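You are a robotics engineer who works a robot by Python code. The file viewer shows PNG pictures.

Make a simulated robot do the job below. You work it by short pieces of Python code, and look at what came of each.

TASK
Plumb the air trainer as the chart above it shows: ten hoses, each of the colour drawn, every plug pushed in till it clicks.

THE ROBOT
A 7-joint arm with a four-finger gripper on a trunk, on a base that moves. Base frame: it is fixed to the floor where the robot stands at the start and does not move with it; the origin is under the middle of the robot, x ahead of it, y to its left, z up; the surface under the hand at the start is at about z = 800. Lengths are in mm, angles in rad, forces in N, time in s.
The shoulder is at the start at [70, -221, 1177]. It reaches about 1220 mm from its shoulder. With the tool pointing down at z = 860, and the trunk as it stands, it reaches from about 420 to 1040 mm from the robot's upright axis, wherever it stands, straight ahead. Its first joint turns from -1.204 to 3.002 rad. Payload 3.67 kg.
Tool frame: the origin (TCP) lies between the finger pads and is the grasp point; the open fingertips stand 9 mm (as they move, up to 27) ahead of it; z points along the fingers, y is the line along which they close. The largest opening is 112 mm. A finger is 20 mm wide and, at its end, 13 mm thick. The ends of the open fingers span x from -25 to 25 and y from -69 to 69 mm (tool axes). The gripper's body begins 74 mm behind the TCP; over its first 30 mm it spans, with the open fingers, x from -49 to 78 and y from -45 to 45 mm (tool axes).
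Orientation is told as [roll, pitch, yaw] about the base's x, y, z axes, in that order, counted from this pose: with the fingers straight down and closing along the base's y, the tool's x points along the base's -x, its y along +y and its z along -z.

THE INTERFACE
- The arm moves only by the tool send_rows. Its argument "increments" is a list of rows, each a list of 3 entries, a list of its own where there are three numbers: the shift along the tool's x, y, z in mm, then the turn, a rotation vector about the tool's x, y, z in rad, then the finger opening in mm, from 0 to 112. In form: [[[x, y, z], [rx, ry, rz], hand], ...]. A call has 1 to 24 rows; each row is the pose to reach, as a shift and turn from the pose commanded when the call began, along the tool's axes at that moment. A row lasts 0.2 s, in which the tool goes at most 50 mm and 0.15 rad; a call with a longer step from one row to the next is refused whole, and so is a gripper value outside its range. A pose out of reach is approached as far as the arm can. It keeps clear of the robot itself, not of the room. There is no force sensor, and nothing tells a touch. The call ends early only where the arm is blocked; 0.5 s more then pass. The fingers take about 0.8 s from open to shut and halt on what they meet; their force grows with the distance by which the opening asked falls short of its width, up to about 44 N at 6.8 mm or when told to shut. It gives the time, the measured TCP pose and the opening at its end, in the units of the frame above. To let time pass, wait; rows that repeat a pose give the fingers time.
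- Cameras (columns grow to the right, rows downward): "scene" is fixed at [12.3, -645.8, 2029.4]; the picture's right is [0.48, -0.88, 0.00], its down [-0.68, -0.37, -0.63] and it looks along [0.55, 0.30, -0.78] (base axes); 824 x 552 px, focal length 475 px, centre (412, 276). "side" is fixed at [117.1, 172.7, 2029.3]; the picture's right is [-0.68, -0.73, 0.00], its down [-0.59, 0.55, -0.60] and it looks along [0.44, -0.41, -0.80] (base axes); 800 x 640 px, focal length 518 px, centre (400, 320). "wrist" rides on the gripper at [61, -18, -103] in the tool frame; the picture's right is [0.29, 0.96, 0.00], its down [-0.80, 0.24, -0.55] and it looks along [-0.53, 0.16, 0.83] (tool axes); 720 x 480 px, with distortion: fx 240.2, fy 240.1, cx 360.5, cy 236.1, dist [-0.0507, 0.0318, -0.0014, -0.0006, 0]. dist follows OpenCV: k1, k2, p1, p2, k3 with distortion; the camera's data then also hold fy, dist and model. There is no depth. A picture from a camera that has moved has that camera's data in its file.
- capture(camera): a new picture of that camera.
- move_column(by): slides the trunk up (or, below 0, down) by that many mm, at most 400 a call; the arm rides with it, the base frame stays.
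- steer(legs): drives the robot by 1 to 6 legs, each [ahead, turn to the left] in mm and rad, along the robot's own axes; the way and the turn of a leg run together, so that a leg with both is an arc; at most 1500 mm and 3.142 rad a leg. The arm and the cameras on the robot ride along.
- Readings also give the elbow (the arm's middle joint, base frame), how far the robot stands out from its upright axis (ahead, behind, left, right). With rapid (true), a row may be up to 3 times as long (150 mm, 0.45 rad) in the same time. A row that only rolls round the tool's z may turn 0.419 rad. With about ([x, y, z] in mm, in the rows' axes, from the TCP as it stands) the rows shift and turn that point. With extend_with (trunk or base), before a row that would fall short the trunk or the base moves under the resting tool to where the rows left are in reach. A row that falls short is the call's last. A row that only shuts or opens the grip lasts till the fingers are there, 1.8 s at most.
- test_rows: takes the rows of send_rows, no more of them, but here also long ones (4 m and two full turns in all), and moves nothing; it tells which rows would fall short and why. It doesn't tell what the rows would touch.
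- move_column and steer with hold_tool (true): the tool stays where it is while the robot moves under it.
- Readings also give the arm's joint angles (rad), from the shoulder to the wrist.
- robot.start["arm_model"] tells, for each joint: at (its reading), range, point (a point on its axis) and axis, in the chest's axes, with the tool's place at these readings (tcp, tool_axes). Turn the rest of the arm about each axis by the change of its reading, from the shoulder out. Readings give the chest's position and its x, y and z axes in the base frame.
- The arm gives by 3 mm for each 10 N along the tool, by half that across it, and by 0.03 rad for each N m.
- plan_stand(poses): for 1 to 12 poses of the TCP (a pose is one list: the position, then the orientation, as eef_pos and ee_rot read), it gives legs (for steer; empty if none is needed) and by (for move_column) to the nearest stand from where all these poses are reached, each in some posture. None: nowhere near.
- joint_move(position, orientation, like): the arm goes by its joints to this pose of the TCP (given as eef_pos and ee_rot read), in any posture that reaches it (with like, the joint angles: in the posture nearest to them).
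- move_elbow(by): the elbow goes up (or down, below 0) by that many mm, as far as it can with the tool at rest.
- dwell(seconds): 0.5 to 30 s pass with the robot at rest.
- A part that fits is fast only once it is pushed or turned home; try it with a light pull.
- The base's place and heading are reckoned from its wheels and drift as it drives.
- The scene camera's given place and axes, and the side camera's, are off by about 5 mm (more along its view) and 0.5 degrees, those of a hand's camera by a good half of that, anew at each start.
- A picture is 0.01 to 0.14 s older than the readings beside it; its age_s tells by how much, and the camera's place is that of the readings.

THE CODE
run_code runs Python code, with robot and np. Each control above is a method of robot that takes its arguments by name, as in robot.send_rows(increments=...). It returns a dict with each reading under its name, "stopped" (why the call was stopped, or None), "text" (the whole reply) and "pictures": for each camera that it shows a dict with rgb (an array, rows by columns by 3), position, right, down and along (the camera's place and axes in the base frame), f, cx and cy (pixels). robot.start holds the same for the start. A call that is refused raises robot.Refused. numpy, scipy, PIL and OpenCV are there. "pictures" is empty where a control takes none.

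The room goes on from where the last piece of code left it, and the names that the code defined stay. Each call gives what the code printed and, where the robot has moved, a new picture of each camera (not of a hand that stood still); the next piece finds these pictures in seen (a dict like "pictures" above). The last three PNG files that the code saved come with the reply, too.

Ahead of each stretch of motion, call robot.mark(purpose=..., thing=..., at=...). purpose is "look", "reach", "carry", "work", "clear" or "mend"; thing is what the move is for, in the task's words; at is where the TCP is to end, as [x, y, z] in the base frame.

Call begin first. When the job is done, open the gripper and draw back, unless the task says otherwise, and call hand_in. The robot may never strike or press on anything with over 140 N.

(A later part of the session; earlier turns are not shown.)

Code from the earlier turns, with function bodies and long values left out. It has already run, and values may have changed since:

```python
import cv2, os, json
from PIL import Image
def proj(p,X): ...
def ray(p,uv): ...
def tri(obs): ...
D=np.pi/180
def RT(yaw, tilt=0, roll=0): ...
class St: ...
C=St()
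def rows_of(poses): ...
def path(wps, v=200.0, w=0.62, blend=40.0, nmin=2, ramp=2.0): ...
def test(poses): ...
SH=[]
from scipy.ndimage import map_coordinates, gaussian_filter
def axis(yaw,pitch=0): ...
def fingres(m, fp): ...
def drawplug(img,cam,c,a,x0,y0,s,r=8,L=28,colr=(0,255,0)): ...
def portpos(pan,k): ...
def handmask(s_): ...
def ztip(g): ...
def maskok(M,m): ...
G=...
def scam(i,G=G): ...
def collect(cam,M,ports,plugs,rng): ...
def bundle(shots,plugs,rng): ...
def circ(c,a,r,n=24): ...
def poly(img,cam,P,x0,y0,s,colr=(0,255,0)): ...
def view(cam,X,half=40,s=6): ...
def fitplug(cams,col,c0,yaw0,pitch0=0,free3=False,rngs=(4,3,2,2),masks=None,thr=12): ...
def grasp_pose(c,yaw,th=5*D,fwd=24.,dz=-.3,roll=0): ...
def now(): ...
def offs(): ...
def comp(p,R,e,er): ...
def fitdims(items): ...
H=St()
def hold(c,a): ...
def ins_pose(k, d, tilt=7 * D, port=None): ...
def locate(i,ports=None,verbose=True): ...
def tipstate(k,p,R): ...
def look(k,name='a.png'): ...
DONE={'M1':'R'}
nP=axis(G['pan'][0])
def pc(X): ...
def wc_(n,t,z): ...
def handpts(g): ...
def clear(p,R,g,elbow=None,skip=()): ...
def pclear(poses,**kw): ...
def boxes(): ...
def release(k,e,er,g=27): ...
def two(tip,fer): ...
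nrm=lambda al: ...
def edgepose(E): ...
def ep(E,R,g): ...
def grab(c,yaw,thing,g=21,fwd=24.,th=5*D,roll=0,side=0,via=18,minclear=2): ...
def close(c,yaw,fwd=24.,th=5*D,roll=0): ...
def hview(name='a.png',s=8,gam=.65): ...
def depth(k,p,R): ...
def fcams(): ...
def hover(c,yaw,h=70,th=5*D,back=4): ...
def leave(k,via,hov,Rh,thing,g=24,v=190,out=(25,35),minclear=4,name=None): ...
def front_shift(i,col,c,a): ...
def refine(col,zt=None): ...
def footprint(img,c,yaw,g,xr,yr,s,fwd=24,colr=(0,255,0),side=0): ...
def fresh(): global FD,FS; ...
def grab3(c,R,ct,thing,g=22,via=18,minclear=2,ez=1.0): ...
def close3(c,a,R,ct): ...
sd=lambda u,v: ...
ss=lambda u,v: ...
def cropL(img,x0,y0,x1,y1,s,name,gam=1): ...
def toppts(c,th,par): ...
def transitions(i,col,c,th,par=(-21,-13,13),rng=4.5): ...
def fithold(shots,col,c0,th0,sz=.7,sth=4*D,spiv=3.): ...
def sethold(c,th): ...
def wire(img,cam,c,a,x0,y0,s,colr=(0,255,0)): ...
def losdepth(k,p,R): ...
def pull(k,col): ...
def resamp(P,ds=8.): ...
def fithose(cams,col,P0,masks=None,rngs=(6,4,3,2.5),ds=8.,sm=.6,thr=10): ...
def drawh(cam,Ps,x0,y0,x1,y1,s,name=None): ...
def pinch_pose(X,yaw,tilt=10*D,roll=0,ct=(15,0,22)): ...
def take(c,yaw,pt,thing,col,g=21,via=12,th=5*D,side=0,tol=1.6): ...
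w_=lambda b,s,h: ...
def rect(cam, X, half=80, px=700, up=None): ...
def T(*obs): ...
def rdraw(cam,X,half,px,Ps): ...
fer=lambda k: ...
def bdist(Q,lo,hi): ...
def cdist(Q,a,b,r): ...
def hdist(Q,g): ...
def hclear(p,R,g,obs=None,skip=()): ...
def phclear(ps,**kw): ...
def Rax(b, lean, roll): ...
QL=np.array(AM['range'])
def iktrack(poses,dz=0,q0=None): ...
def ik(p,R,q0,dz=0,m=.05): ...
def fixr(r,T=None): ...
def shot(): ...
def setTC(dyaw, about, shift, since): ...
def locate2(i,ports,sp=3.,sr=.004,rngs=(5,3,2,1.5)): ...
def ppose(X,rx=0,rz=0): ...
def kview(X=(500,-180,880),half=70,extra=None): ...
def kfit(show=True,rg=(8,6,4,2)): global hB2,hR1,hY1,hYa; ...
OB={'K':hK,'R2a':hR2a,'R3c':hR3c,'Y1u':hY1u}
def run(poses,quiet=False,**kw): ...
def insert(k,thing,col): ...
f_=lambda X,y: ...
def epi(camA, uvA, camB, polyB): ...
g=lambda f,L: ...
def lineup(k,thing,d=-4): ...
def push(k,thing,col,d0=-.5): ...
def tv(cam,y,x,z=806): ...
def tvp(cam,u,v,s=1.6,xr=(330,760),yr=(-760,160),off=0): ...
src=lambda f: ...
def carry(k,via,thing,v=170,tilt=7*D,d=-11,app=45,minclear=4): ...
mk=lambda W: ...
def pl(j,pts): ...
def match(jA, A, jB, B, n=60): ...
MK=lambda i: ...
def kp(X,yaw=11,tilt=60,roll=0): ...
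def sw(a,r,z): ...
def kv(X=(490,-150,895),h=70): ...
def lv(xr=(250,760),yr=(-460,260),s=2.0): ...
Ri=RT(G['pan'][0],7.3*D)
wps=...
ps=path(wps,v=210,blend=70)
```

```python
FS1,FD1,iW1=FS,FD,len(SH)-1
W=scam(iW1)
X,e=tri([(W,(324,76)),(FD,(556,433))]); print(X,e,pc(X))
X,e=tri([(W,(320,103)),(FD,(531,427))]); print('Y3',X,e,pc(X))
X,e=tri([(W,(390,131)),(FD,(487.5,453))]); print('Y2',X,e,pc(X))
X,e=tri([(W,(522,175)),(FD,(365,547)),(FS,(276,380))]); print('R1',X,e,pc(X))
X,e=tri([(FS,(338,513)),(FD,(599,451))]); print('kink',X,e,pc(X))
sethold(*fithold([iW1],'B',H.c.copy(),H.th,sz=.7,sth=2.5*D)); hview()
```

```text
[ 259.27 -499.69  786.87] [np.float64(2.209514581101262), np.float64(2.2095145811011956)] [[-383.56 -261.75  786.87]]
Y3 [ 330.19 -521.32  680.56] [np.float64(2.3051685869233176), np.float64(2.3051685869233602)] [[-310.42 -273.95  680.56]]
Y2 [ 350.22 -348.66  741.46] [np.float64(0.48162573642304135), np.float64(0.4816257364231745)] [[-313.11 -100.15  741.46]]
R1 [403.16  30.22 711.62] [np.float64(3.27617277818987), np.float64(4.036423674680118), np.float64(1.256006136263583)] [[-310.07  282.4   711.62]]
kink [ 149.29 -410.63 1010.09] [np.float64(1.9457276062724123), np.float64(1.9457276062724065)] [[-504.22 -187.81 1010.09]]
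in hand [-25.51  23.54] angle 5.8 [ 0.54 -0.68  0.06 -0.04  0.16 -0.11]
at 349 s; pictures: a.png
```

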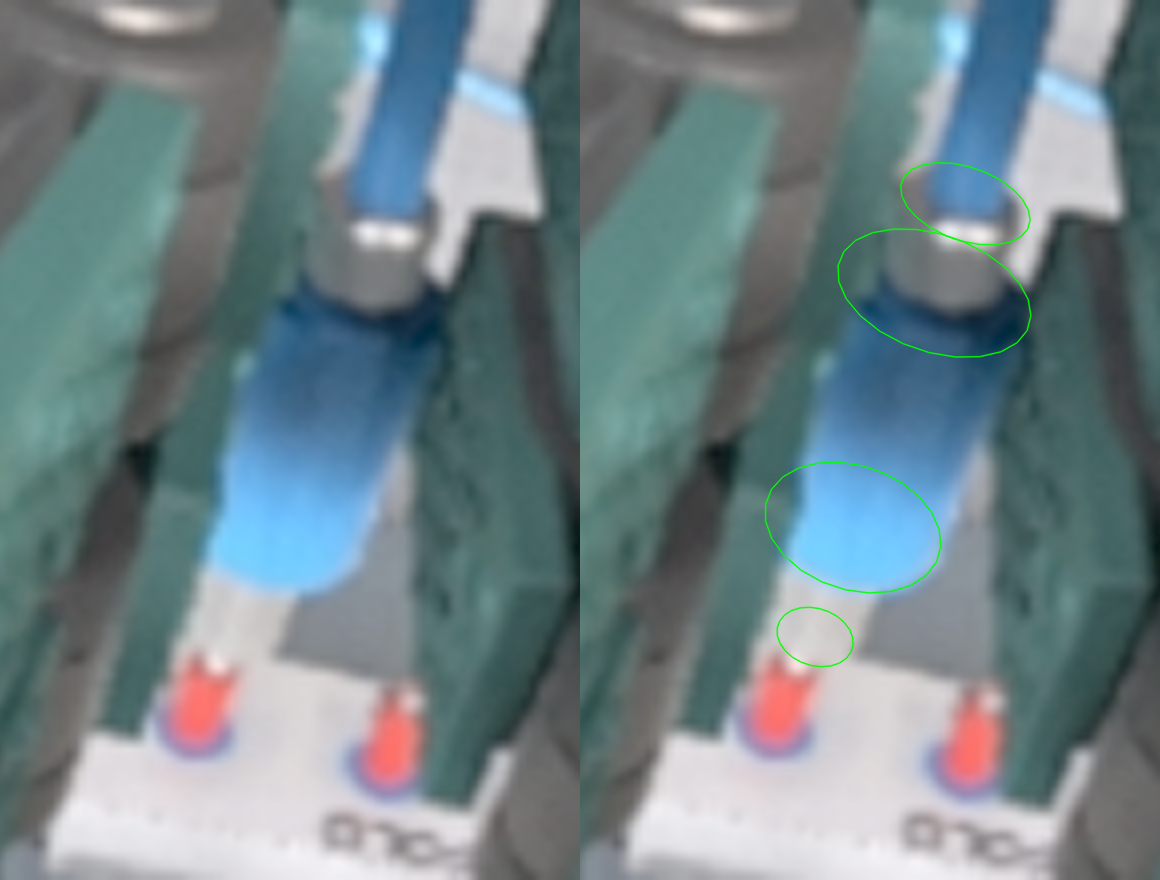

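```python
tl=max(H.th+.5*D,7.3*D)
via=[(wc_(-335,-112,1185),None),(wc_(-245,-112,1135),None),(wc_(-150,-165,1112),None)]
p,R=ins_pose('3A',-11,tl)
ps=path([(q,R,6) for q,_ in via]+[(p-nP*45+[0,0,5],R,6),(p,R,6)],v=170); print(phclear(ps))
carry('3A',via,'blue hose',tilt=tl)
```

```text
(35.8, 'tip', 'R3', 12)
13 clearance (31.2, 'tip', 'plug3P', 12)
t 352.3 pos [ 583.32 -454.54 1092.1 ] err [-0.85  0.42 -0.71] rot err deg [ 0.1  -0.11  0.01] gap 15.7 stopped None q [1.74, 1.087, 1.569, 1.632, -1.562, -1.613, 0.672] elbow [ 130. -666. 1240.]
locate [-0.49 -0.87  0.24] [-0.01  0.15 -0.18] bias -0.05 [('1B', 14), ('OUT', 15), ('2A', 21), ('IN', 20), ('M1', 16), ('3A', 14), ('3B', 20)] rms 0.28
tip vs 3A depth -11.9 left 0.1 up -1.3 | axis left -0.2 up 1.4 deg
at 352 s; pictures: scene, wrist, side, a.png
```

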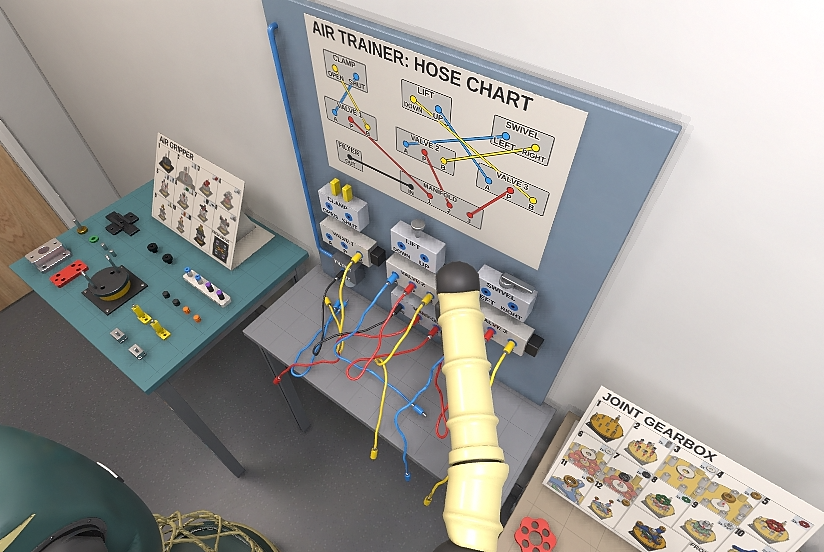

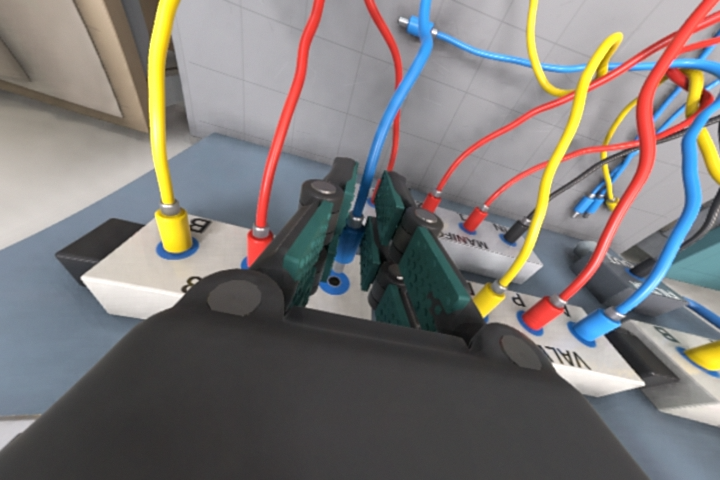

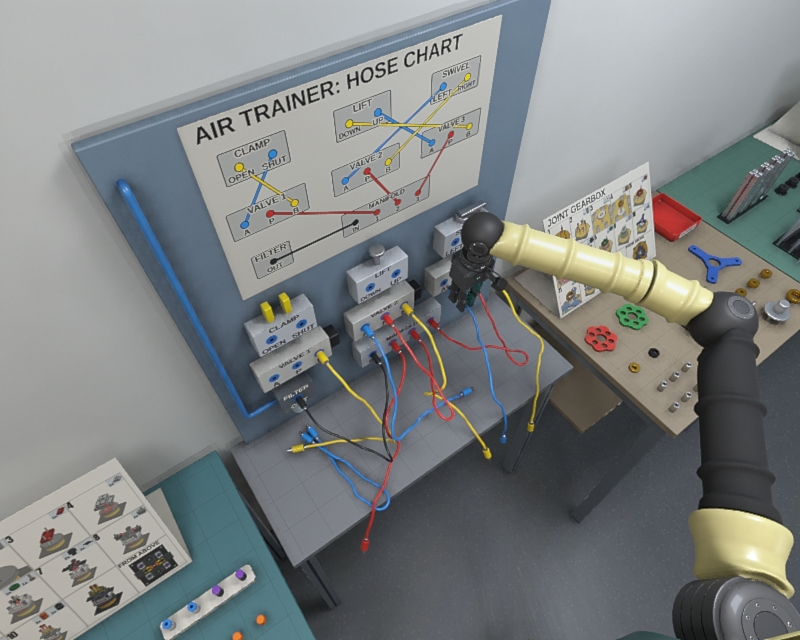

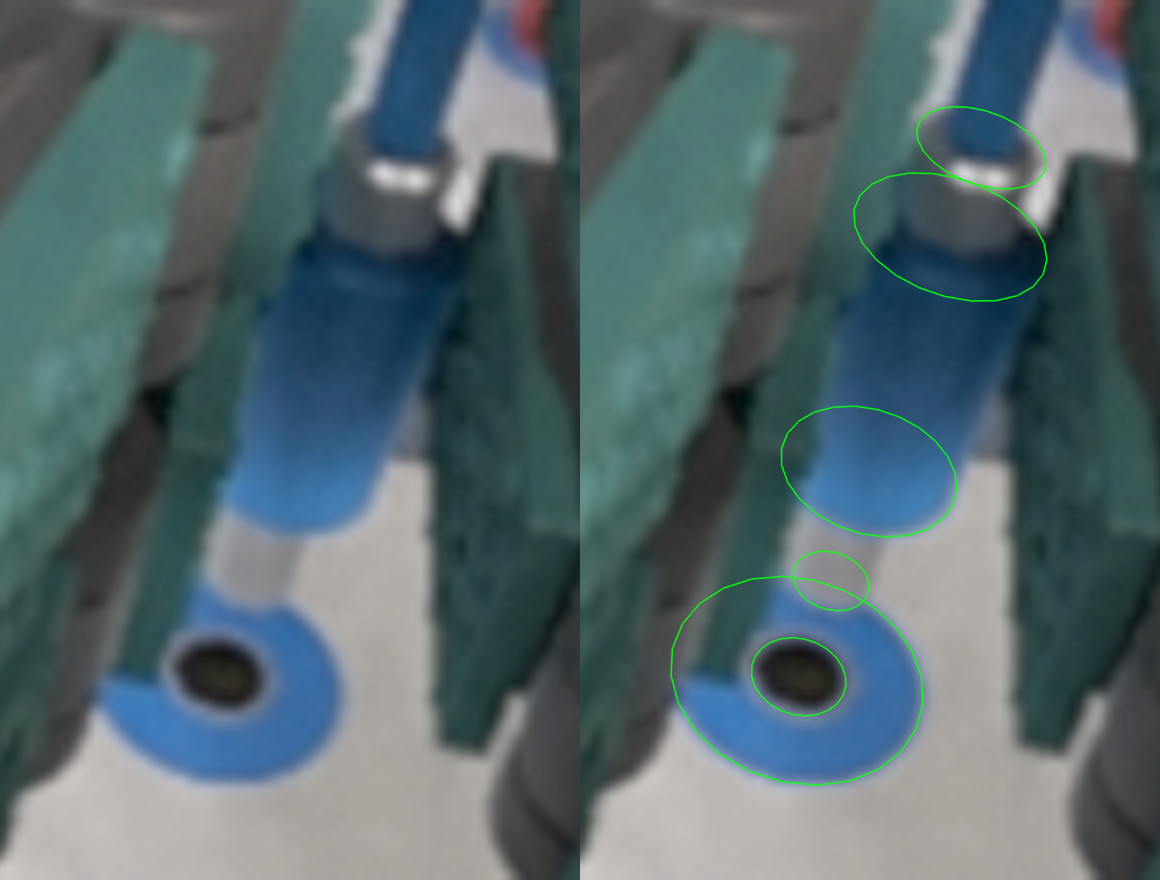

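```python
import dis
push('3A','blue hose plug into valve 3 A','B',-8)
print(DONE)
```

```text
tip vs 3A depth 13.5 left 0.2 up 0.4 | axis left 0.3 up 0.5 deg
tip vs 3A depth 13.3 left 0.2 up 0.4 | axis left 0.2 up 1.6 deg
holds 13.48 13.34 los 13.86 13.8 gap 15.7
{'M1': 'R', 'IN': 'K', 'OUT': 'K', '1B': 'Y', 'M2': 'R', 'M3': 'R', '2P': 'R', '3P': 'R', '2A': 'B', '3B': 'Y', '2B': 'Y', '3A': 'B'}
at 355 s; pictures: scene, wrist, side, a.png
```

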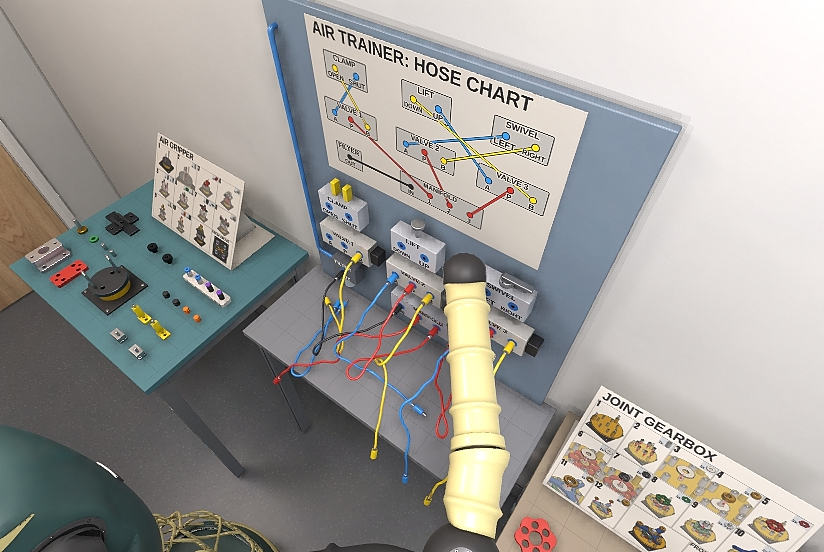

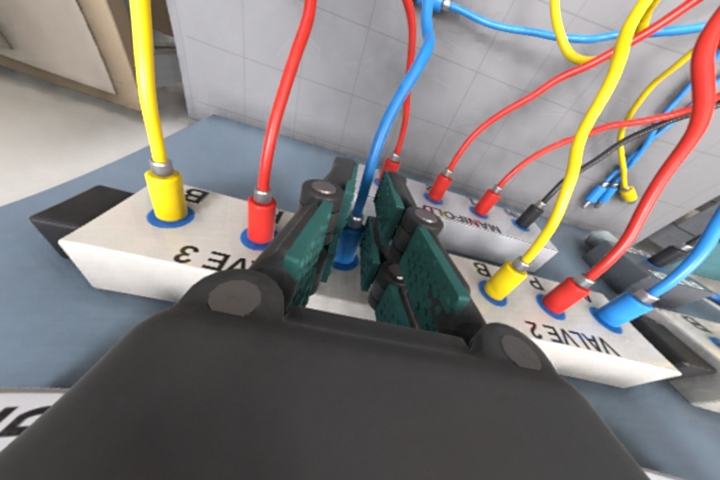

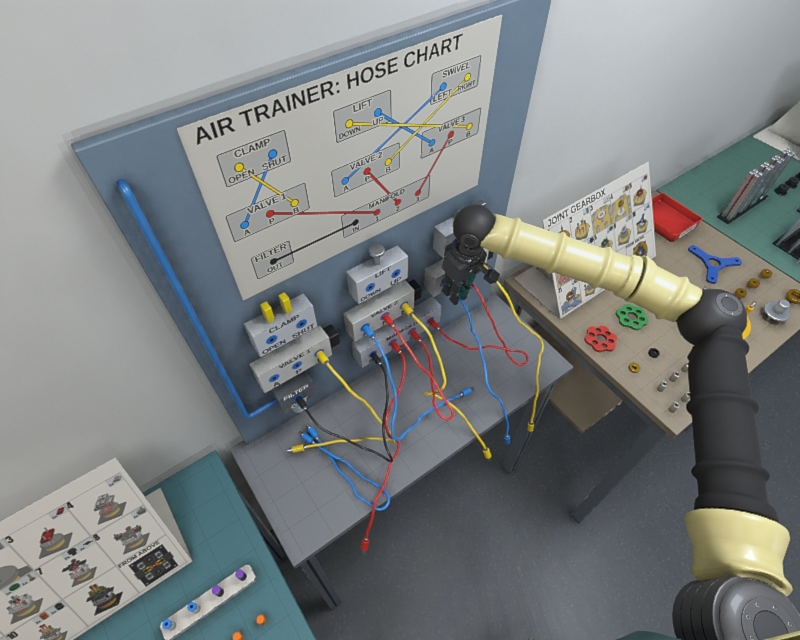

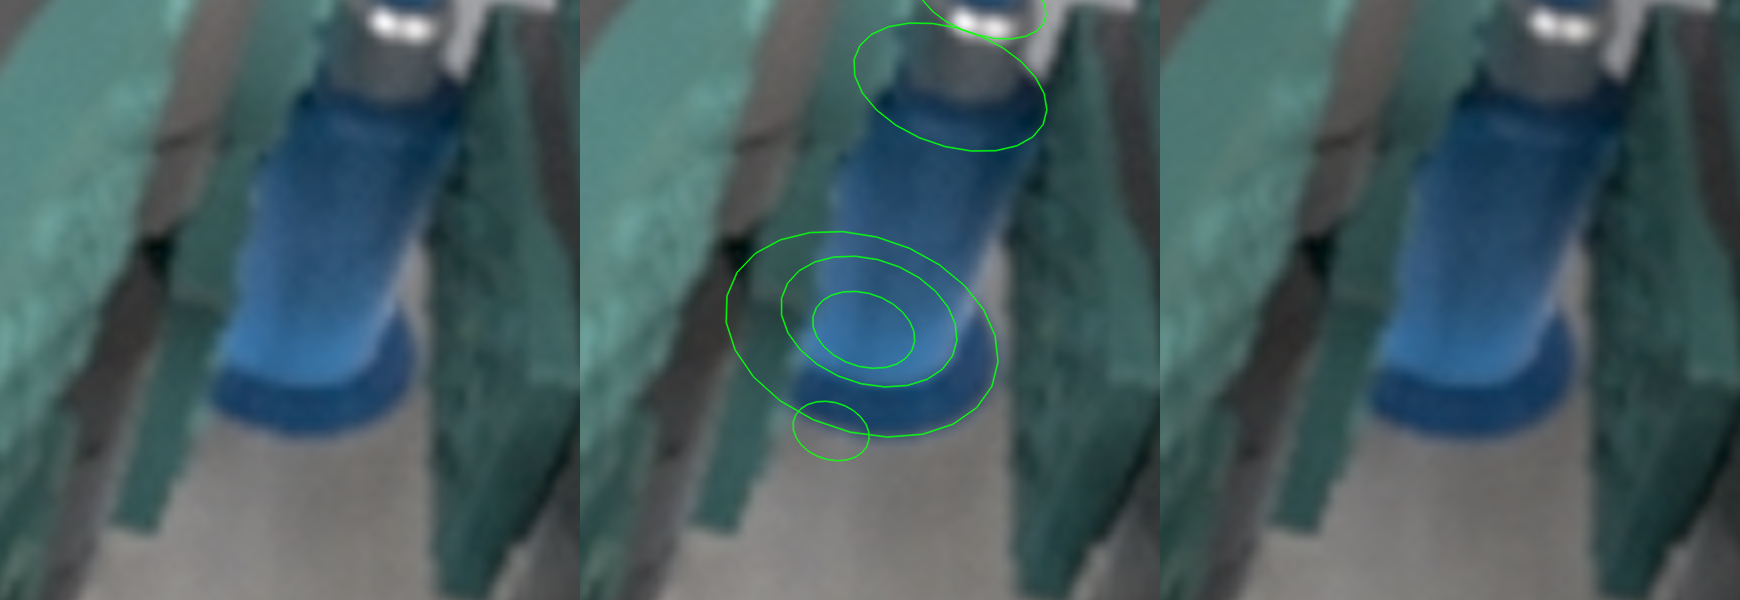

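```python
fresh()
def crop(cam,x0,y0,x1,y1,s=5,st=20):
    a=cv2.resize(cam['rgb'][y0:y1,x0:x1],None,fx=s,fy=s,interpolation=cv2.INTER_CUBIC)
    for x in range(-(-x0//st)*st,x1,st):
        u=int((x-x0+.5)*s); cv2.line(a,(u,0),(u,8),(255,255,255),1); cv2.putText(a,str(x),(u-14,22),0,.45,(255,255,255),1)
    for y in range(-(-y0//st)*st,y1,st):
        u=int((y-y0+.5)*s); cv2.line(a,(0,u),(8,u),(255,255,255),1); cv2.putText(a,str(y),(10,u+4),0,.45,(255,255,255),1)
    return a
Image.fromarray(crop(FS,260,240,530,520)).save('a.png')
Image.fromarray(crop(FD,275,250,565,560,s=5)).save('b.png')
Image.fromarray(crop(FS1,360,300,530,520)).save('c.png')
```

```text
at 355 s; pictures: a.png, b.png, c.png
```

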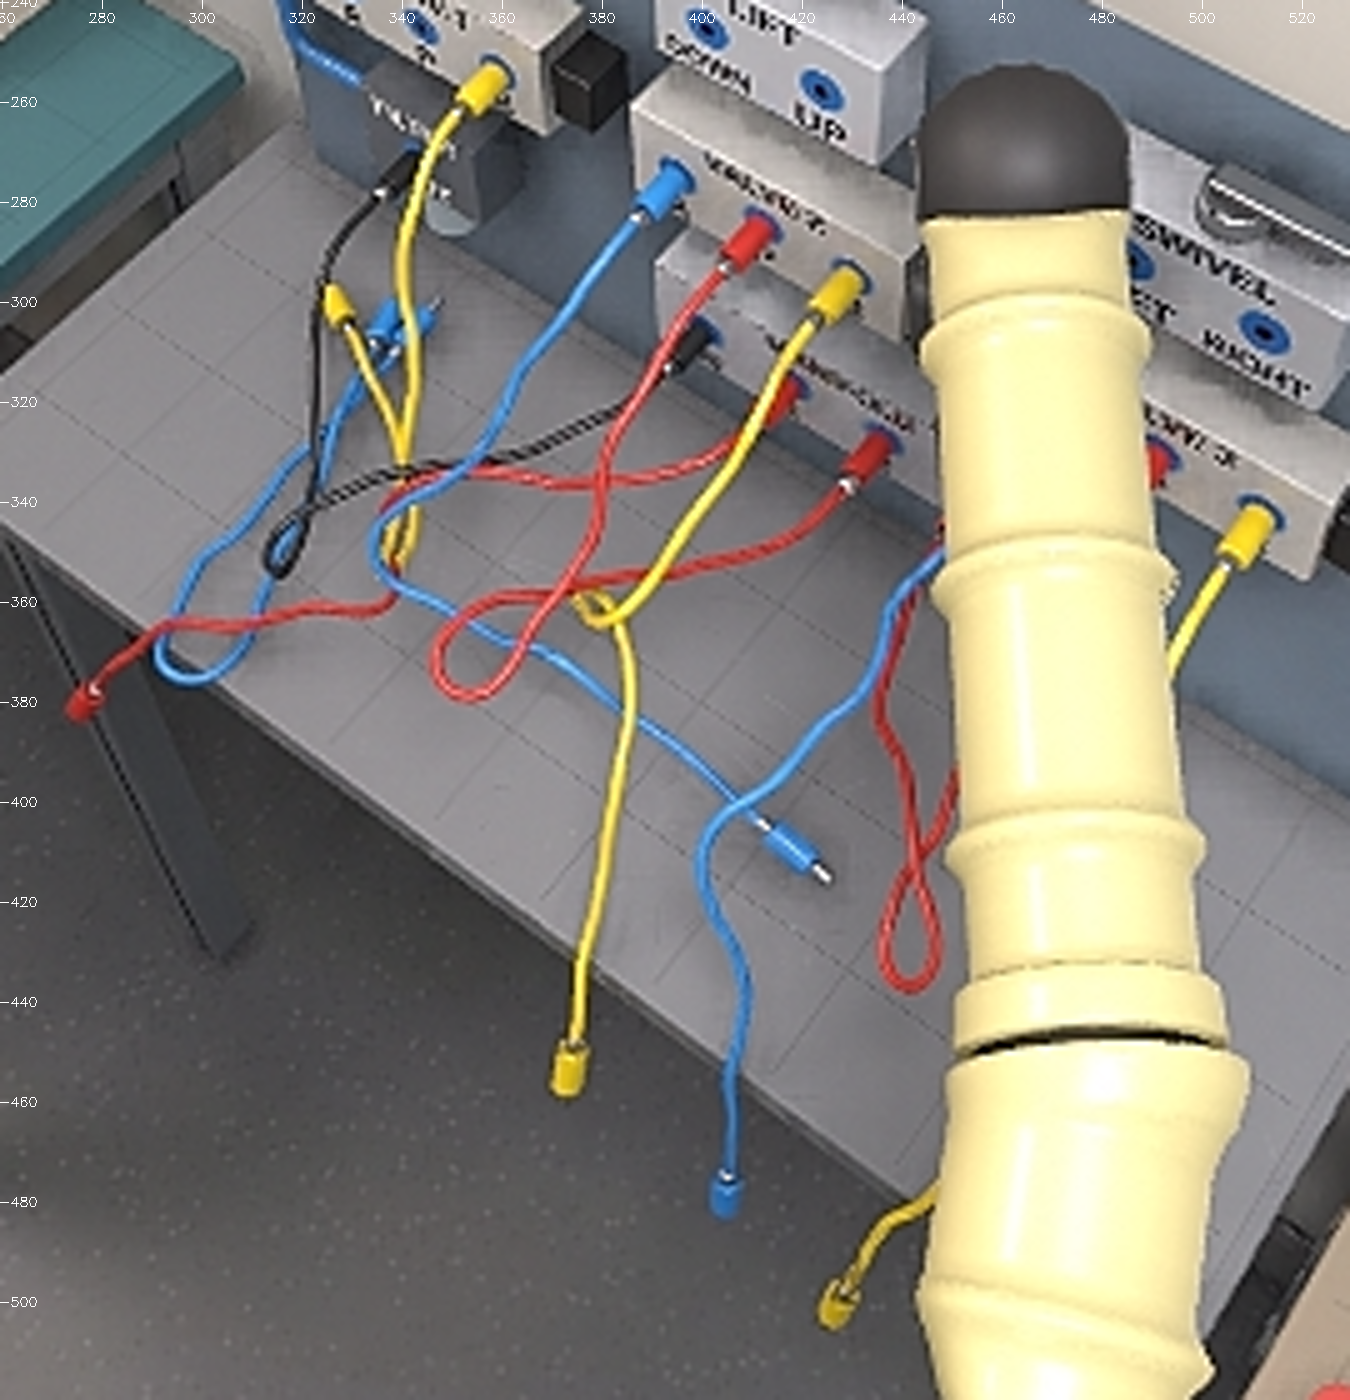

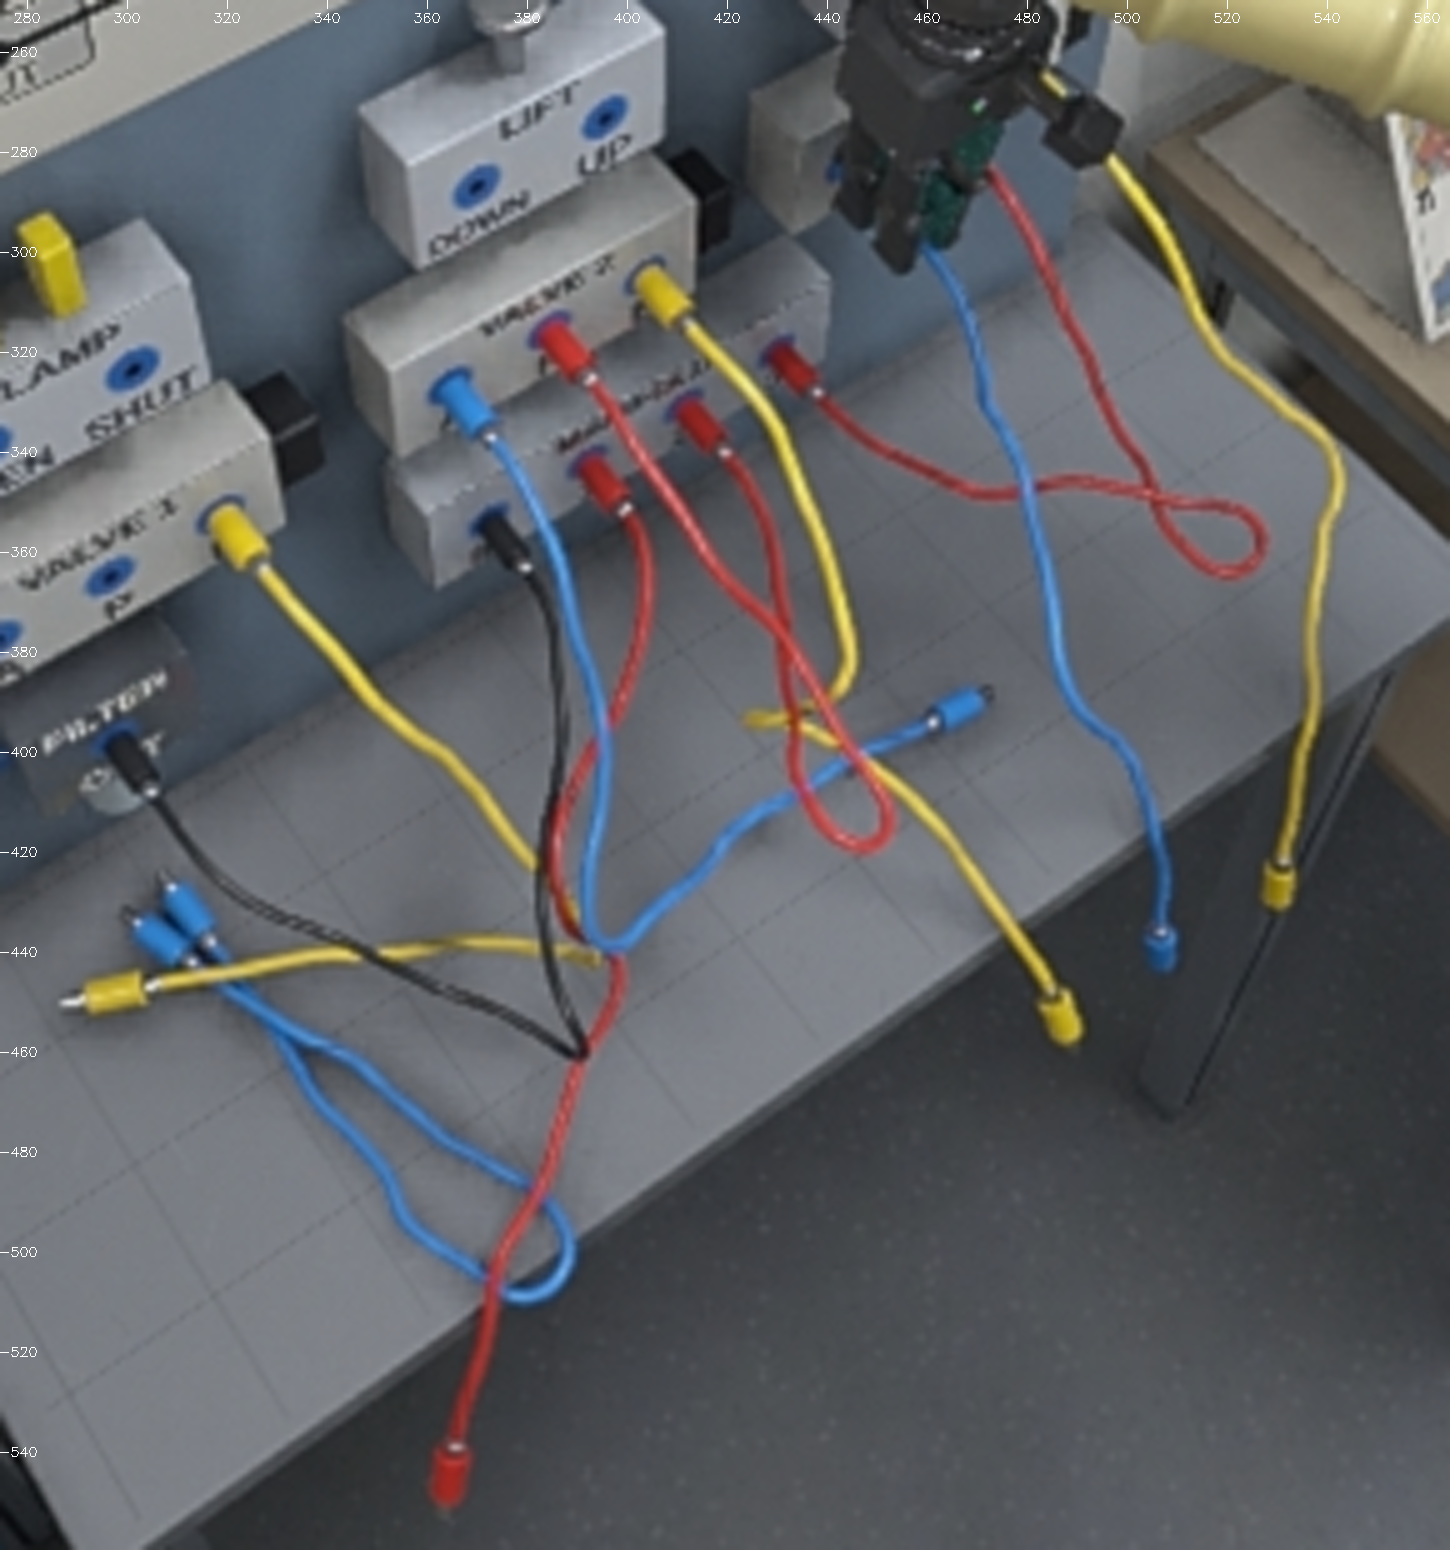

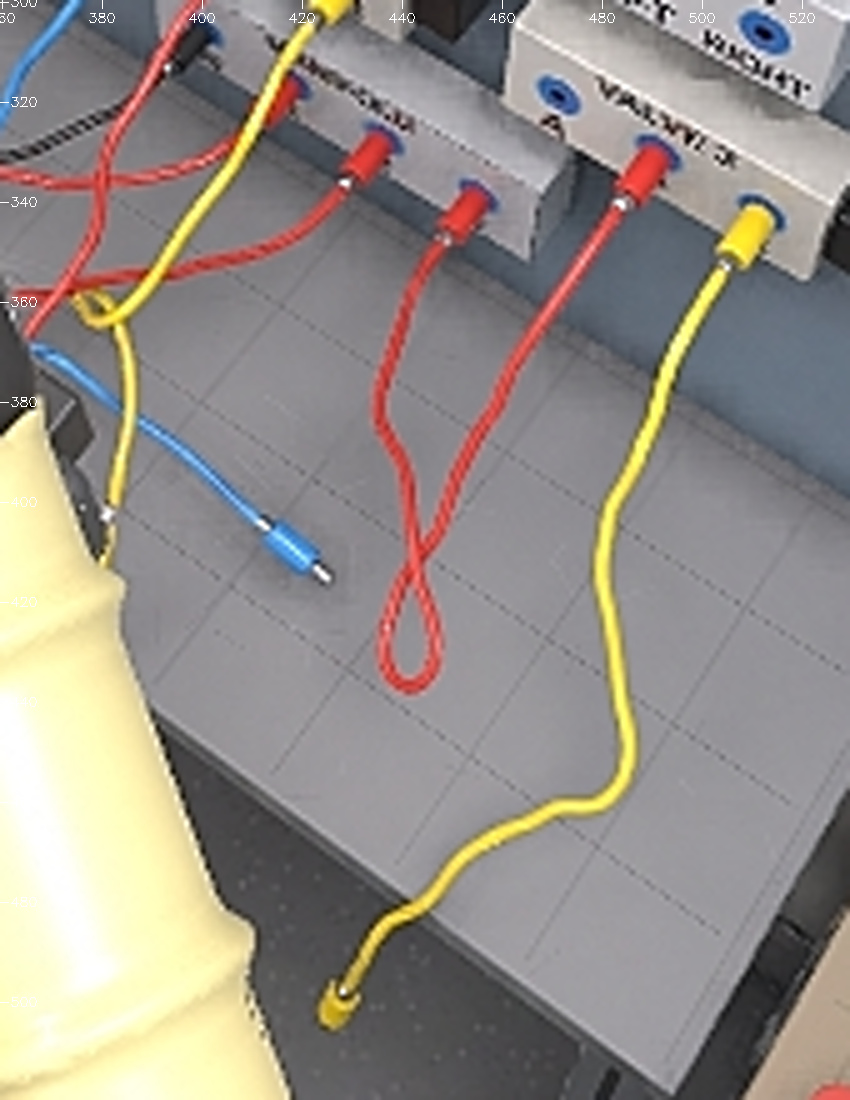

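```python
def rs2(P,ds=1.):
    P=np.array(P,float); L=np.r_[0,np.cumsum(np.linalg.norm(np.diff(P,axis=0),axis=1))]; t=np.linspace(0,L[-1],max(3,int(L[-1]/ds)))
    return np.stack([np.interp(t,L,P[:,k]) for k in range(P.shape[1])],1)
def cp(P,x0,y0,s=5): return np.array(P,float)/s-.5+[x0,y0]
def stereo(c1,P1,c2,P2):
    A=rs2(P1,1.5);B=rs2(P2,1.5)
    d1=np.array([ray(c1,u)[1] for u in A]); d2=np.array([ray(c2,u)[1] for u in B]); d1/=np.linalg.norm(d1,axis=1)[:,None]; d2/=np.linalg.norm(d2,axis=1)[:,None]; b=c2['position']-c1['position']
    cr=np.cross(d1[:,None],d2[None]); E=(np.abs(cr@b)/np.linalg.norm(cr,axis=2))**2+2
    n,m=E.shape; Ct=np.full((n+1,m+1),1e18); Ct[0,0]=0
    for i in range(n):
        for j in range(m): Ct[i+1,j+1]=E[i,j]+min(Ct[i,j],Ct[i,j+1]+2,Ct[i+1,j]+2)
    i,j=n,m; X=[]
    while i>0 and j>0:
        X.append(tri([(c1,A[i-1]),(c2,B[j-1])])[0]); k=np.argmin([Ct[i-1,j-1],Ct[i-1,j]+2,Ct[i,j-1]+2]); i-=k!=2; j-=k!=1
    X=np.array(X[::-1]); X2=gaussian_filter(X,(1.5,0),mode='nearest'); X2[0]=X[0]; X2[-1]=X[-1]; return X2
cS=lambda P: cp(P,260,240); cD=lambda P: cp(P,275,250); cS1=lambda P: cp(P,360,300)
W1=scam(iW1); hm1=handmask(SH[iW1])
Y3=stereo(FS1,cS1([(728,268),(680,345),(650,420),(610,510),(603,580),(618,670),(628,760),(610,800),(545,812),(465,855),(420,905),(380,930),(345,990)]),FD1,np.r_[[proj(FD1,fer('3B'))],cD([(1110,160),(1165,235),(1220,350),(1320,430),(1338,480),(1320,560),(1313,700),(1283,862)])])
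Y3=fithose([FS1,FD1,W1],'Y',Y3,masks=[None,None,hm1],rngs=(5,3,2.5))
B2=stereo(FS,cS([(945,555),(895,605),(870,690),(820,728),(775,780),(715,820),(700,870),(745,980),(730,1080),(727,1175)]),FD,cD([(945,275),(968,310),(985,400),(1025,480),(1062,680),(1080,712),(1125,755),(1160,850),(1160,935)]))
B2=fithose([FS,FD],'B',np.r_[[fer('3A')],B2[3:]],rngs=(5,3,2.5))
Y2=stereo(FS,cS([(815,320),(770,390),(735,470),(680,540),(635,605),(605,622),(578,600),(600,595),(622,635),(630,700),(612,830),(582,970),(575,1042)]),FD,cD([(688,322),(745,380),(785,440),(835,575),(850,670),(825,708),(750,718),(790,720),(850,752),(935,825),(1000,915),(1053,992)]))
Y2=fithose([FS,FD],'Y',Y2,rngs=(4,3,2.5))
B3=stereo(FS,cS([(638,218),(590,275),(525,365),(480,450),(440,485),(385,520),(374,555),(395,588),(445,608),(500,640),(560,660),(640,720),(700,765),(762,823)]),FD,cD([(490,437),(535,495),(565,580),(600,700),(605,770),(588,880),(592,930),(620,945),(650,912),(710,865),(745,820),(830,775),(880,745),(933,722)]))
B3=fithose([FS,FD],'B',B3,rngs=(4,3,2.5))
for nm,P in dict(Y3=Y3,B2=B2,Y2=Y2,B3=B3).items(): print(nm); print(np.round(pc(P[::5])).astype(int).tolist(), np.round(pc(P[-1])))
OB.update(Y3=Y3,B2=B2,Y2=Y2,B3=B3)
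PL={}
for nm,P,col,cams in [('Y3',Y3,'Y',[FS1,FD1,W1]),('B2',B2,'B',[FS,FD]),('Y2',Y2,'Y',[FS,FD,W1])]:
    a=P[-1]-P[-4]; a/=np.linalg.norm(a); print(nm,a)
    PL[nm]=fitplug(cams,col,P[-1]+a*17,np.arctan2(a[1],a[0]),np.arcsin(a[2]),free3=True,rngs=(3,2,2))
```

```text
hose Y N 66 seen [65, 66, 40] len 518
hose B N 66 seen [57, 63] len 517
hose Y N 64 seen [59, 64] len 502
hose B N 68 seen [65, 66] len 518
Y3
[[-34, -284, 1072], [-74, -287, 1064], [-106, -293, 1041], [-133, -295, 1013], [-155, -305, 982], [-172, -326, 953], [-191, -348, 925], [-214, -348, 896], [-234, -323, 871], [-254, -306, 842], [-274, -299, 809], [-288, -285, 774], [-298, -281, 735], [-306, -279, 697]] [[-306. -279.  697.]]
B2
[[-36, -176, 1072], [-74, -177, 1064], [-110, -168, 1048], [-134, -166, 1017], [-162, -165, 993], [-192, -155, 969], [-222, -139, 948], [-244, -142, 918], [-249, -162, 882], [-257, -177, 847], [-273, -182, 810], [-284, -188, 773], [-291, -192, 733], [-294, -199, 694]] [[-294. -199.  694.]]
Y2
[[-33, -54, 1072], [-72, -59, 1065], [-105, -60, 1045], [-137, -55, 1021], [-166, -49, 993], [-184, -31, 967], [-167, -10, 939], [-160, -26, 910], [-186, -50, 888], [-218, -65, 870], [-244, -76, 840], [-269, -84, 810], [-292, -93, 778]] [[-304. -101.  758.]]
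B3
[[-34, 54, 1074], [-70, 56, 1061], [-102, 62, 1039], [-127, 68, 1010], [-149, 75, 977], [-169, 94, 950], [-191, 114, 921], [-199, 101, 889], [-189, 70, 874], [-181, 34, 867], [-170, -1, 855], [-167, -35, 838], [-163, -67, 828], [-167, -106, 822]] [[-170. -122.  820.]]
Y3 [-0.25  0.04 -0.97]
plug [ 332.44 -523.93  683.33] yaw 150.5 pitch -73.0 n [26, 26, 26] rms 0.35
B2 [-0.1  -0.24 -0.97]
plug [ 351.75 -444.86  680.99] yaw -98.9 pitch -78.7 n [13, 23] rms 0.56
Y2 [-0.55 -0.23 -0.8 ]
plug [ 351.82 -349.4   739.25] yaw -172.2 pitch -73.7 n [25, 26, 24] rms 0.55
at 355 s; pictures: none, as the robot has not moved
```

```python
CT=np.array([-24,0,23.])
def airpose(c,a,th=8*D,roll=0,back=0,ct=CT):
    R=Rax(a,th,roll); return c-R@ct-R[:,2]*back,R
c,yw,pt=PL['Y3']; a=axis(yw,pt)
hp,hR=airpose(c,a,back=65,roll=0); print(hp,hR[:,2],hR[:,0])
wps=[(C.p-nP*25+[0,0,35],C.R,24),(wc_(-230,-200,1130),RT(35*D,5*D),26),(wc_(-400,-225,1010),RT(100*D,-15*D),28),(wc_(-440,-240,830),RT(140*D,-45*D),30),(hp,hR,30)]
ps=path(wps,v=190); print(len(ps),pclear(ps,skip=('plug3A',)),phclear(ps[4:]))
for (q,e),P in zip(iktrack([(p,R) for p,R,g in ps[::2]]),ps[::2]): print(np.round(P[0]),np.round(q,2),round(e,1),hclear(*P))
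```

```text
[ 271.86 -489.69  742.3 ] [ 0.79 -0.45 -0.42] [ 0.37 -0.21  0.91]
29 (18.7, 'bulge', 'top', 0) (47.4, 'tip', 'Y3', 24)
[ 597. -457. 1106.] [ 1.75  1.06  1.58  1.59 -1.56 -1.64  0.65] 0.0 (7.7, 'tip', 'B2')
[ 551. -455. 1129.] [ 1.78  1.13  1.6   1.69 -1.52 -1.68  0.55] 0.0 (38.1, 'tip', 'B2')
[ 499. -457. 1130.] [ 1.79  1.22  1.62  1.81 -1.48 -1.7   0.35] 0.0 (54.5, 'tip', 'B2')
[ 446. -458. 1130.] [ 1.79  1.3   1.63  1.92 -1.43 -1.72  0.14] 0.0 (83.4, 'tip', 'B2')
[ 402. -459. 1118.] [ 1.79  1.36  1.63  2.01 -1.42 -1.74 -0.06] 0.0 (107.4, 'tip', 'B2')
[ 367. -459. 1094.] [ 1.78  1.4   1.61  2.1  -1.46 -1.77 -0.25] 0.0 (111.8, 'tip', 'R3')
[ 332. -460. 1069.] [ 1.76  1.45  1.59  2.19 -1.52 -1.79 -0.45] 0.0 (108.7, 'tip', 'R3')
[ 297. -460. 1045.] [ 1.74  1.5   1.57  2.29 -1.58 -1.8  -0.64] 0.0 (111.7, 'tip', 'R3')
[ 263. -461. 1020.] [ 1.71  1.55  1.54  2.39 -1.67 -1.8  -0.83] 0.0 (123.6, 'tip', 'R3')
[ 241. -463.  981.] [ 2.92  1.63  0.25  2.46 -1.87 -1.8  -1.01] 10.5 (129.0, 'tip', 'R3')
[ 229. -465.  931.] [ 2.92  1.72  0.12  2.46 -2.15 -1.78 -1.22] 43.3 (136.8, 'tip', 'R3')
[ 218. -468.  881.] [ 2.92  1.5  -0.21  2.46 -2.41 -1.46 -1.16] 65.4 (136.8, 'tip', 'B2')
[ 213. -472.  830.] [ 2.44  1.31 -0.07  2.46 -2.81 -1.31 -0.95] 62.9 (120.3, 'tip', 'Y3')
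[ 246. -482.  777.] [ 1.53 -0.35 -0.61  2.46 -2.81 -1.46  1.03] 21.9 (76.6, 'tip', 'Y3')
[ 272. -490.  742.] [ 1.45 -0.32 -0.65  2.34 -2.78 -1.55  1.  ] 0.0 (47.4, 'tip', 'Y3')
at 355 s; pictures: none, as the robot has not moved
```

```python
print(boxes()[:3],[b[0] for b in boxes()])
print(QL)
SHO=np.array([-138,-221,1177.])
def bclear(p,R,g):
    P,r,nm=handpts(g); Q=pc(p+P@R.T); best=(1e9,)
    for b in [('bench',(-279,60),(-437,437),(770,801)),('legR',(-270,-215),(-425,-365),(0,800)),('legL',(-270,-215),(365,425),(0,800))]:
        lo=np.array([b[1][0],b[2][0],b[3][0]]);hi=np.array([b[1][1],b[2][1],b[3][1]])
        dd=np.maximum(lo-Q,Q-hi); d=np.linalg.norm(np.maximum(dd,0),axis=1)+np.minimum(dd.max(1),0)-r; j=d.argmin()
        if d[j]<best[0]: best=(round(float(d[j]),1),nm[j],b[0])
    return best
q0=np.array(C.last['joint angles'])
obs={k:v for k,v in OB.items() if k!='Y3'}
for th in (8,25):
  for roll in range(-90,91,30):
    p,R=airpose(c,a,th*D,roll*D); ph,_=airpose(c,a,th*D,roll*D,back=65)
    best=None
    for s7 in(-2,-.5,1):
        q,e=ik(p,R,np.array([1.3,.6,1.,2.1,-2.,-1.3,s7]))
        m=np.minimum(q-QL[:,0],QL[:,1]-q).min()
        if e<1 and (best is None or m>best[0]): best=(m,q)
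    print(th,roll,np.round(R[:,2],2),'wrist d',round(np.linalg.norm(ph-R[:,2]*250-SHO)),None if best is None else (round(best[0],2),np.round(best[1],2)),bclear(p,R,28),hclear(p,R,28,obs=obs))
```

```text
[('panel', (39, 60), (-402, 402), (800, 1750)), ('manif', (0, 40), (-162, 82), (np.float64(914.3325468454666), np.float64(982.3325468454666))), ('filter', (0, 40), (214, 286), (np.float64(913.3325468454666), np.float64(983.3325468454666)))] ['panel', 'manif', 'filter', 'bowl', 'pipeh', 'pipev', 'valve', 'sol', 'top', 'knob', 'valve', 'sol', 'top', 'knob', 'valve', 'sol', 'top', 'knob', 'plugM1', 'plugIN', 'plugOUT', 'plug1B', 'plugM2', 'plugM3', 'plug2P', 'plug3P', 'plug2A', 'plug3B', 'plug2B', 'plug3A']
[[-1.15  2.97]
 [-0.4   2.57]
 [-2.57  2.57]
 [ 0.03  2.51]
 [-2.86  2.86]
 [-2.01  2.01]
 [-3.    3.  ]]
8 -90 [ 0.45  0.88 -0.13] wrist d 806 (np.float64(0.85), array([ 1.36,  1.4 ,  0.78,  1.51,  0.46, -1.15,  0.82])) (15.5, 'body', 'legR') (68.7, 'tip', 'B2')
8 -60 [ 0.8   0.53 -0.28] wrist d 649 (np.float64(0.28), array([ 1.25,  1.58,  0.92,  1.84, -2.18,  0.65, -2.72])) (42.6, 'tip', 'bench') (56.1, 'tip', 'B2')
8 -30 [ 0.92  0.05 -0.38] wrist d 499 (np.float64(0.05), array([ 2.42,  2.36,  0.29,  2.1 , -2.81, -0.27, -2.49])) (40.4, 'tip', 'bench') (49.2, 'tip', 'B2')
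8 0 [ 0.79 -0.45 -0.42] wrist d 422 (np.float64(0.05), array([ 1.42, -0.32, -0.72,  2.21, -2.81, -1.43,  1.01])) (37.6, 'finger', 'bench') (38.9, 'knuckle', 'B2')
8 30 [ 0.43 -0.81 -0.38] wrist d 477 (np.float64(0.38), array([ 1.79,  0.26, -0.07,  2.13, -2.41, -1.42,  0.1 ])) (31.1, 'knuckle', 'bench') (17.0, 'prox', 'B2')
8 60 [-0.05 -0.96 -0.28] wrist d 620 (np.float64(0.49), array([ 1.75,  0.35,  0.14,  1.89, -1.85, -1.52, -0.18])) (-18.9, 'cam', 'bench') (-28.9, 'neck', 'Y2')
8 90 [-0.52 -0.84 -0.13] wrist d 779 (np.float64(0.25), array([ 1.65,  0.43,  0.29,  1.57, -1.44, -1.76, -0.33])) (-31.4, 'cam', 'bench') (-13.6, 'prox', 'B2')
25 -90 [ 0.34  0.85 -0.4 ] wrist d 768 (np.float64(0.91), array([ 1.6 ,  1.46,  0.69,  1.6 ,  0.07, -0.92,  1.13])) (0.1, 'body', 'legR') (57.2, 'tip', 'B2')
25 -60 [ 0.66  0.53 -0.54] wrist d 621 (np.float64(0.36), array([ 2.61,  1.42, -0.42,  1.89, -2.31,  0.41, -2.49])) (32.9, 'body', 'bench') (49.8, 'tip', 'B2')
25 -30 [ 0.77  0.09 -0.63] wrist d 481 (np.float64(0.05), array([ 2.27,  1.93,  0.27,  2.12, -2.81, -0.43, -2.09])) (35.5, 'finger', 'bench') (48.1, 'tip', 'B2')
25 0 [ 0.65 -0.37 -0.67] wrist d 410 None (25.5, 'knuckle', 'bench') (38.9, 'knuckle', 'B2')
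25 30 [ 0.32 -0.7  -0.63] wrist d 461 (np.float64(0.36), array([ 1.94,  0.35, -0.1 ,  2.15, -2.45, -1.08, -0.03])) (11.2, 'body', 'bench') (11.0, 'body', 'B2')
25 60 [-0.12 -0.84 -0.54] wrist d 594 (np.float64(0.56), array([ 1.84,  0.62,  0.28,  1.94, -1.92, -1.45, -0.35])) (-16.1, 'neck', 'bench') (-17.5, 'body', 'B2')
25 90 [-0.55 -0.73 -0.4 ] wrist d 742 (np.float64(0.34), array([ 1.72,  0.64,  0.43,  1.65, -1.51, -1.67, -0.34])) (-52.1, 'neck', 'bench') (-19.6, 'ball', 'B3')
at 355 s; pictures: none, as the robot has not moved
```

```python
def wristd(p,R): return np.linalg.norm(p-R[:,2]*221.5-SHO)
def report(ps,obs=None,step=2,q0=None):
    for (q,e),P in zip(iktrack([(p,R) for p,R,g in ps[::step]],q0=q0),ps[::step]): print(np.round(P[0]),np.round(q,2),round(e,1),round(wristd(P[0],P[1])),hclear(*P,obs=obs),bclear(*P))
def testl(ps):
    k=int(np.ceil(len(ps)/24)); q=ps[::-1][::k][::-1]; r=robot.test_rows(increments=rows_of(q)); print(r['text'])
for roll in (20,):
    hp,hR=airpose(c,a,th=10*D,back=65,roll=roll*D); gp,gR=airpose(c,a,th=10*D,roll=roll*D); print(hp,hR[:,2],hR[:,0])
    wps=[(C.p-nP*25+[0,0,35],C.R,24),(wc_(-230,-200,1130),RT(35*D,5*D),26),(wc_(-385,-250,1020),RT(90*D,-5*D),28),(wc_(-410,-265,830),RT(120*D,-25*D),30),(hp,hR,30),(gp,gR,26)]
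    ps=path(wps,v=190); print(len(ps),pclear(ps,skip=('plug3A',)))
    report(ps); testl(ps)
```

```text
[ 291.71 -468.5   743.24] [ 0.56 -0.7  -0.44] [ 0.36 -0.27  0.89]
29 (18.9, 'bulge', 'top', 0)
[ 597. -457. 1106.] [ 1.75  1.06  1.58  1.59 -1.56 -1.64  0.65] 0.0 759 (8.1, 'tip', 'B2') (277.0, 'tip', 'bench')
[ 549. -455. 1129.] [ 1.78  1.13  1.6   1.7  -1.52 -1.68  0.55] 0.0 722 (38.6, 'tip', 'B2') (299.3, 'tip', 'bench')
[ 495. -457. 1130.] [ 1.79  1.22  1.62  1.82 -1.48 -1.7   0.34] 0.0 679 (55.9, 'tip', 'B2') (300.0, 'tip', 'bench')
[ 442. -458. 1130.] [ 1.79  1.31  1.63  1.93 -1.43 -1.72  0.13] 0.0 637 (86.2, 'tip', 'B2') (300.4, 'tip', 'bench')
[ 395. -463. 1113.] [ 1.79  1.38  1.63  2.02 -1.42 -1.73 -0.1 ] 0.0 599 (110.6, 'tip', 'R3') (284.8, 'tip', 'bench')
[ 355. -470. 1085.] [ 1.77  1.45  1.61  2.11 -1.44 -1.74 -0.33] 0.0 562 (107.2, 'tip', 'R3') (258.6, 'tip', 'bench')
[ 314. -478. 1057.] [ 1.74  1.53  1.59  2.2  -1.48 -1.74 -0.57] 0.0 524 (105.1, 'tip', 'R3') (231.3, 'tip', 'bench')
[ 274. -485. 1029.] [ 1.72  1.6   1.57  2.29 -1.54 -1.73 -0.81] 0.0 486 (116.5, 'tip', 'R3') (210.8, 'tip', 'bench')
[ 252. -491.  971.] [ 1.65  1.64  1.49  2.37 -1.73 -1.66 -0.98] 0.0 446 (115.5, 'knuckle', 'R3') (167.0, 'tip', 'bench')
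[ 242. -495.  896.] [ 1.53  1.65  1.38  2.43 -2.04 -1.55 -1.09] 0.0 417 (110.4, 'tip', 'Y3') (114.0, 'tip', 'bench')
[ 238. -497.  830.] [ 1.42  1.61  1.26  2.45 -2.37 -1.47 -1.13] 0.0 405 (83.3, 'tip', 'Y3') (85.1, 'tip', 'bench')
[ 255. -488.  797.] [ 1.33  1.48  1.18  2.44 -2.7  -1.57 -1.  ] 0.0 407 (61.2, 'tip', 'Y3') (65.2, 'tip', 'bench')
[ 276. -477.  767.] [ 1.91  1.    0.27  2.39 -2.81 -1.62 -0.51] 0.0 431 (49.2, 'tip', 'Y3') (45.9, 'tip', 'bench')
[ 301. -481.  736.] [ 1.8   0.73  0.17  2.28 -2.81 -1.71 -0.27] 0.0 478 (29.4, 'tip', 'Y3') (32.9, 'tip', 'bench')
[ 328. -514.  715.] [ 1.81  0.68  0.11  2.18 -2.81 -1.6  -0.24] 0.0 519 (7.4, 'tip', 'Y3') (30.9, 'knuckle', 'bench')
every row is in reach
at 355 s; pictures: scene, wrist, side
```

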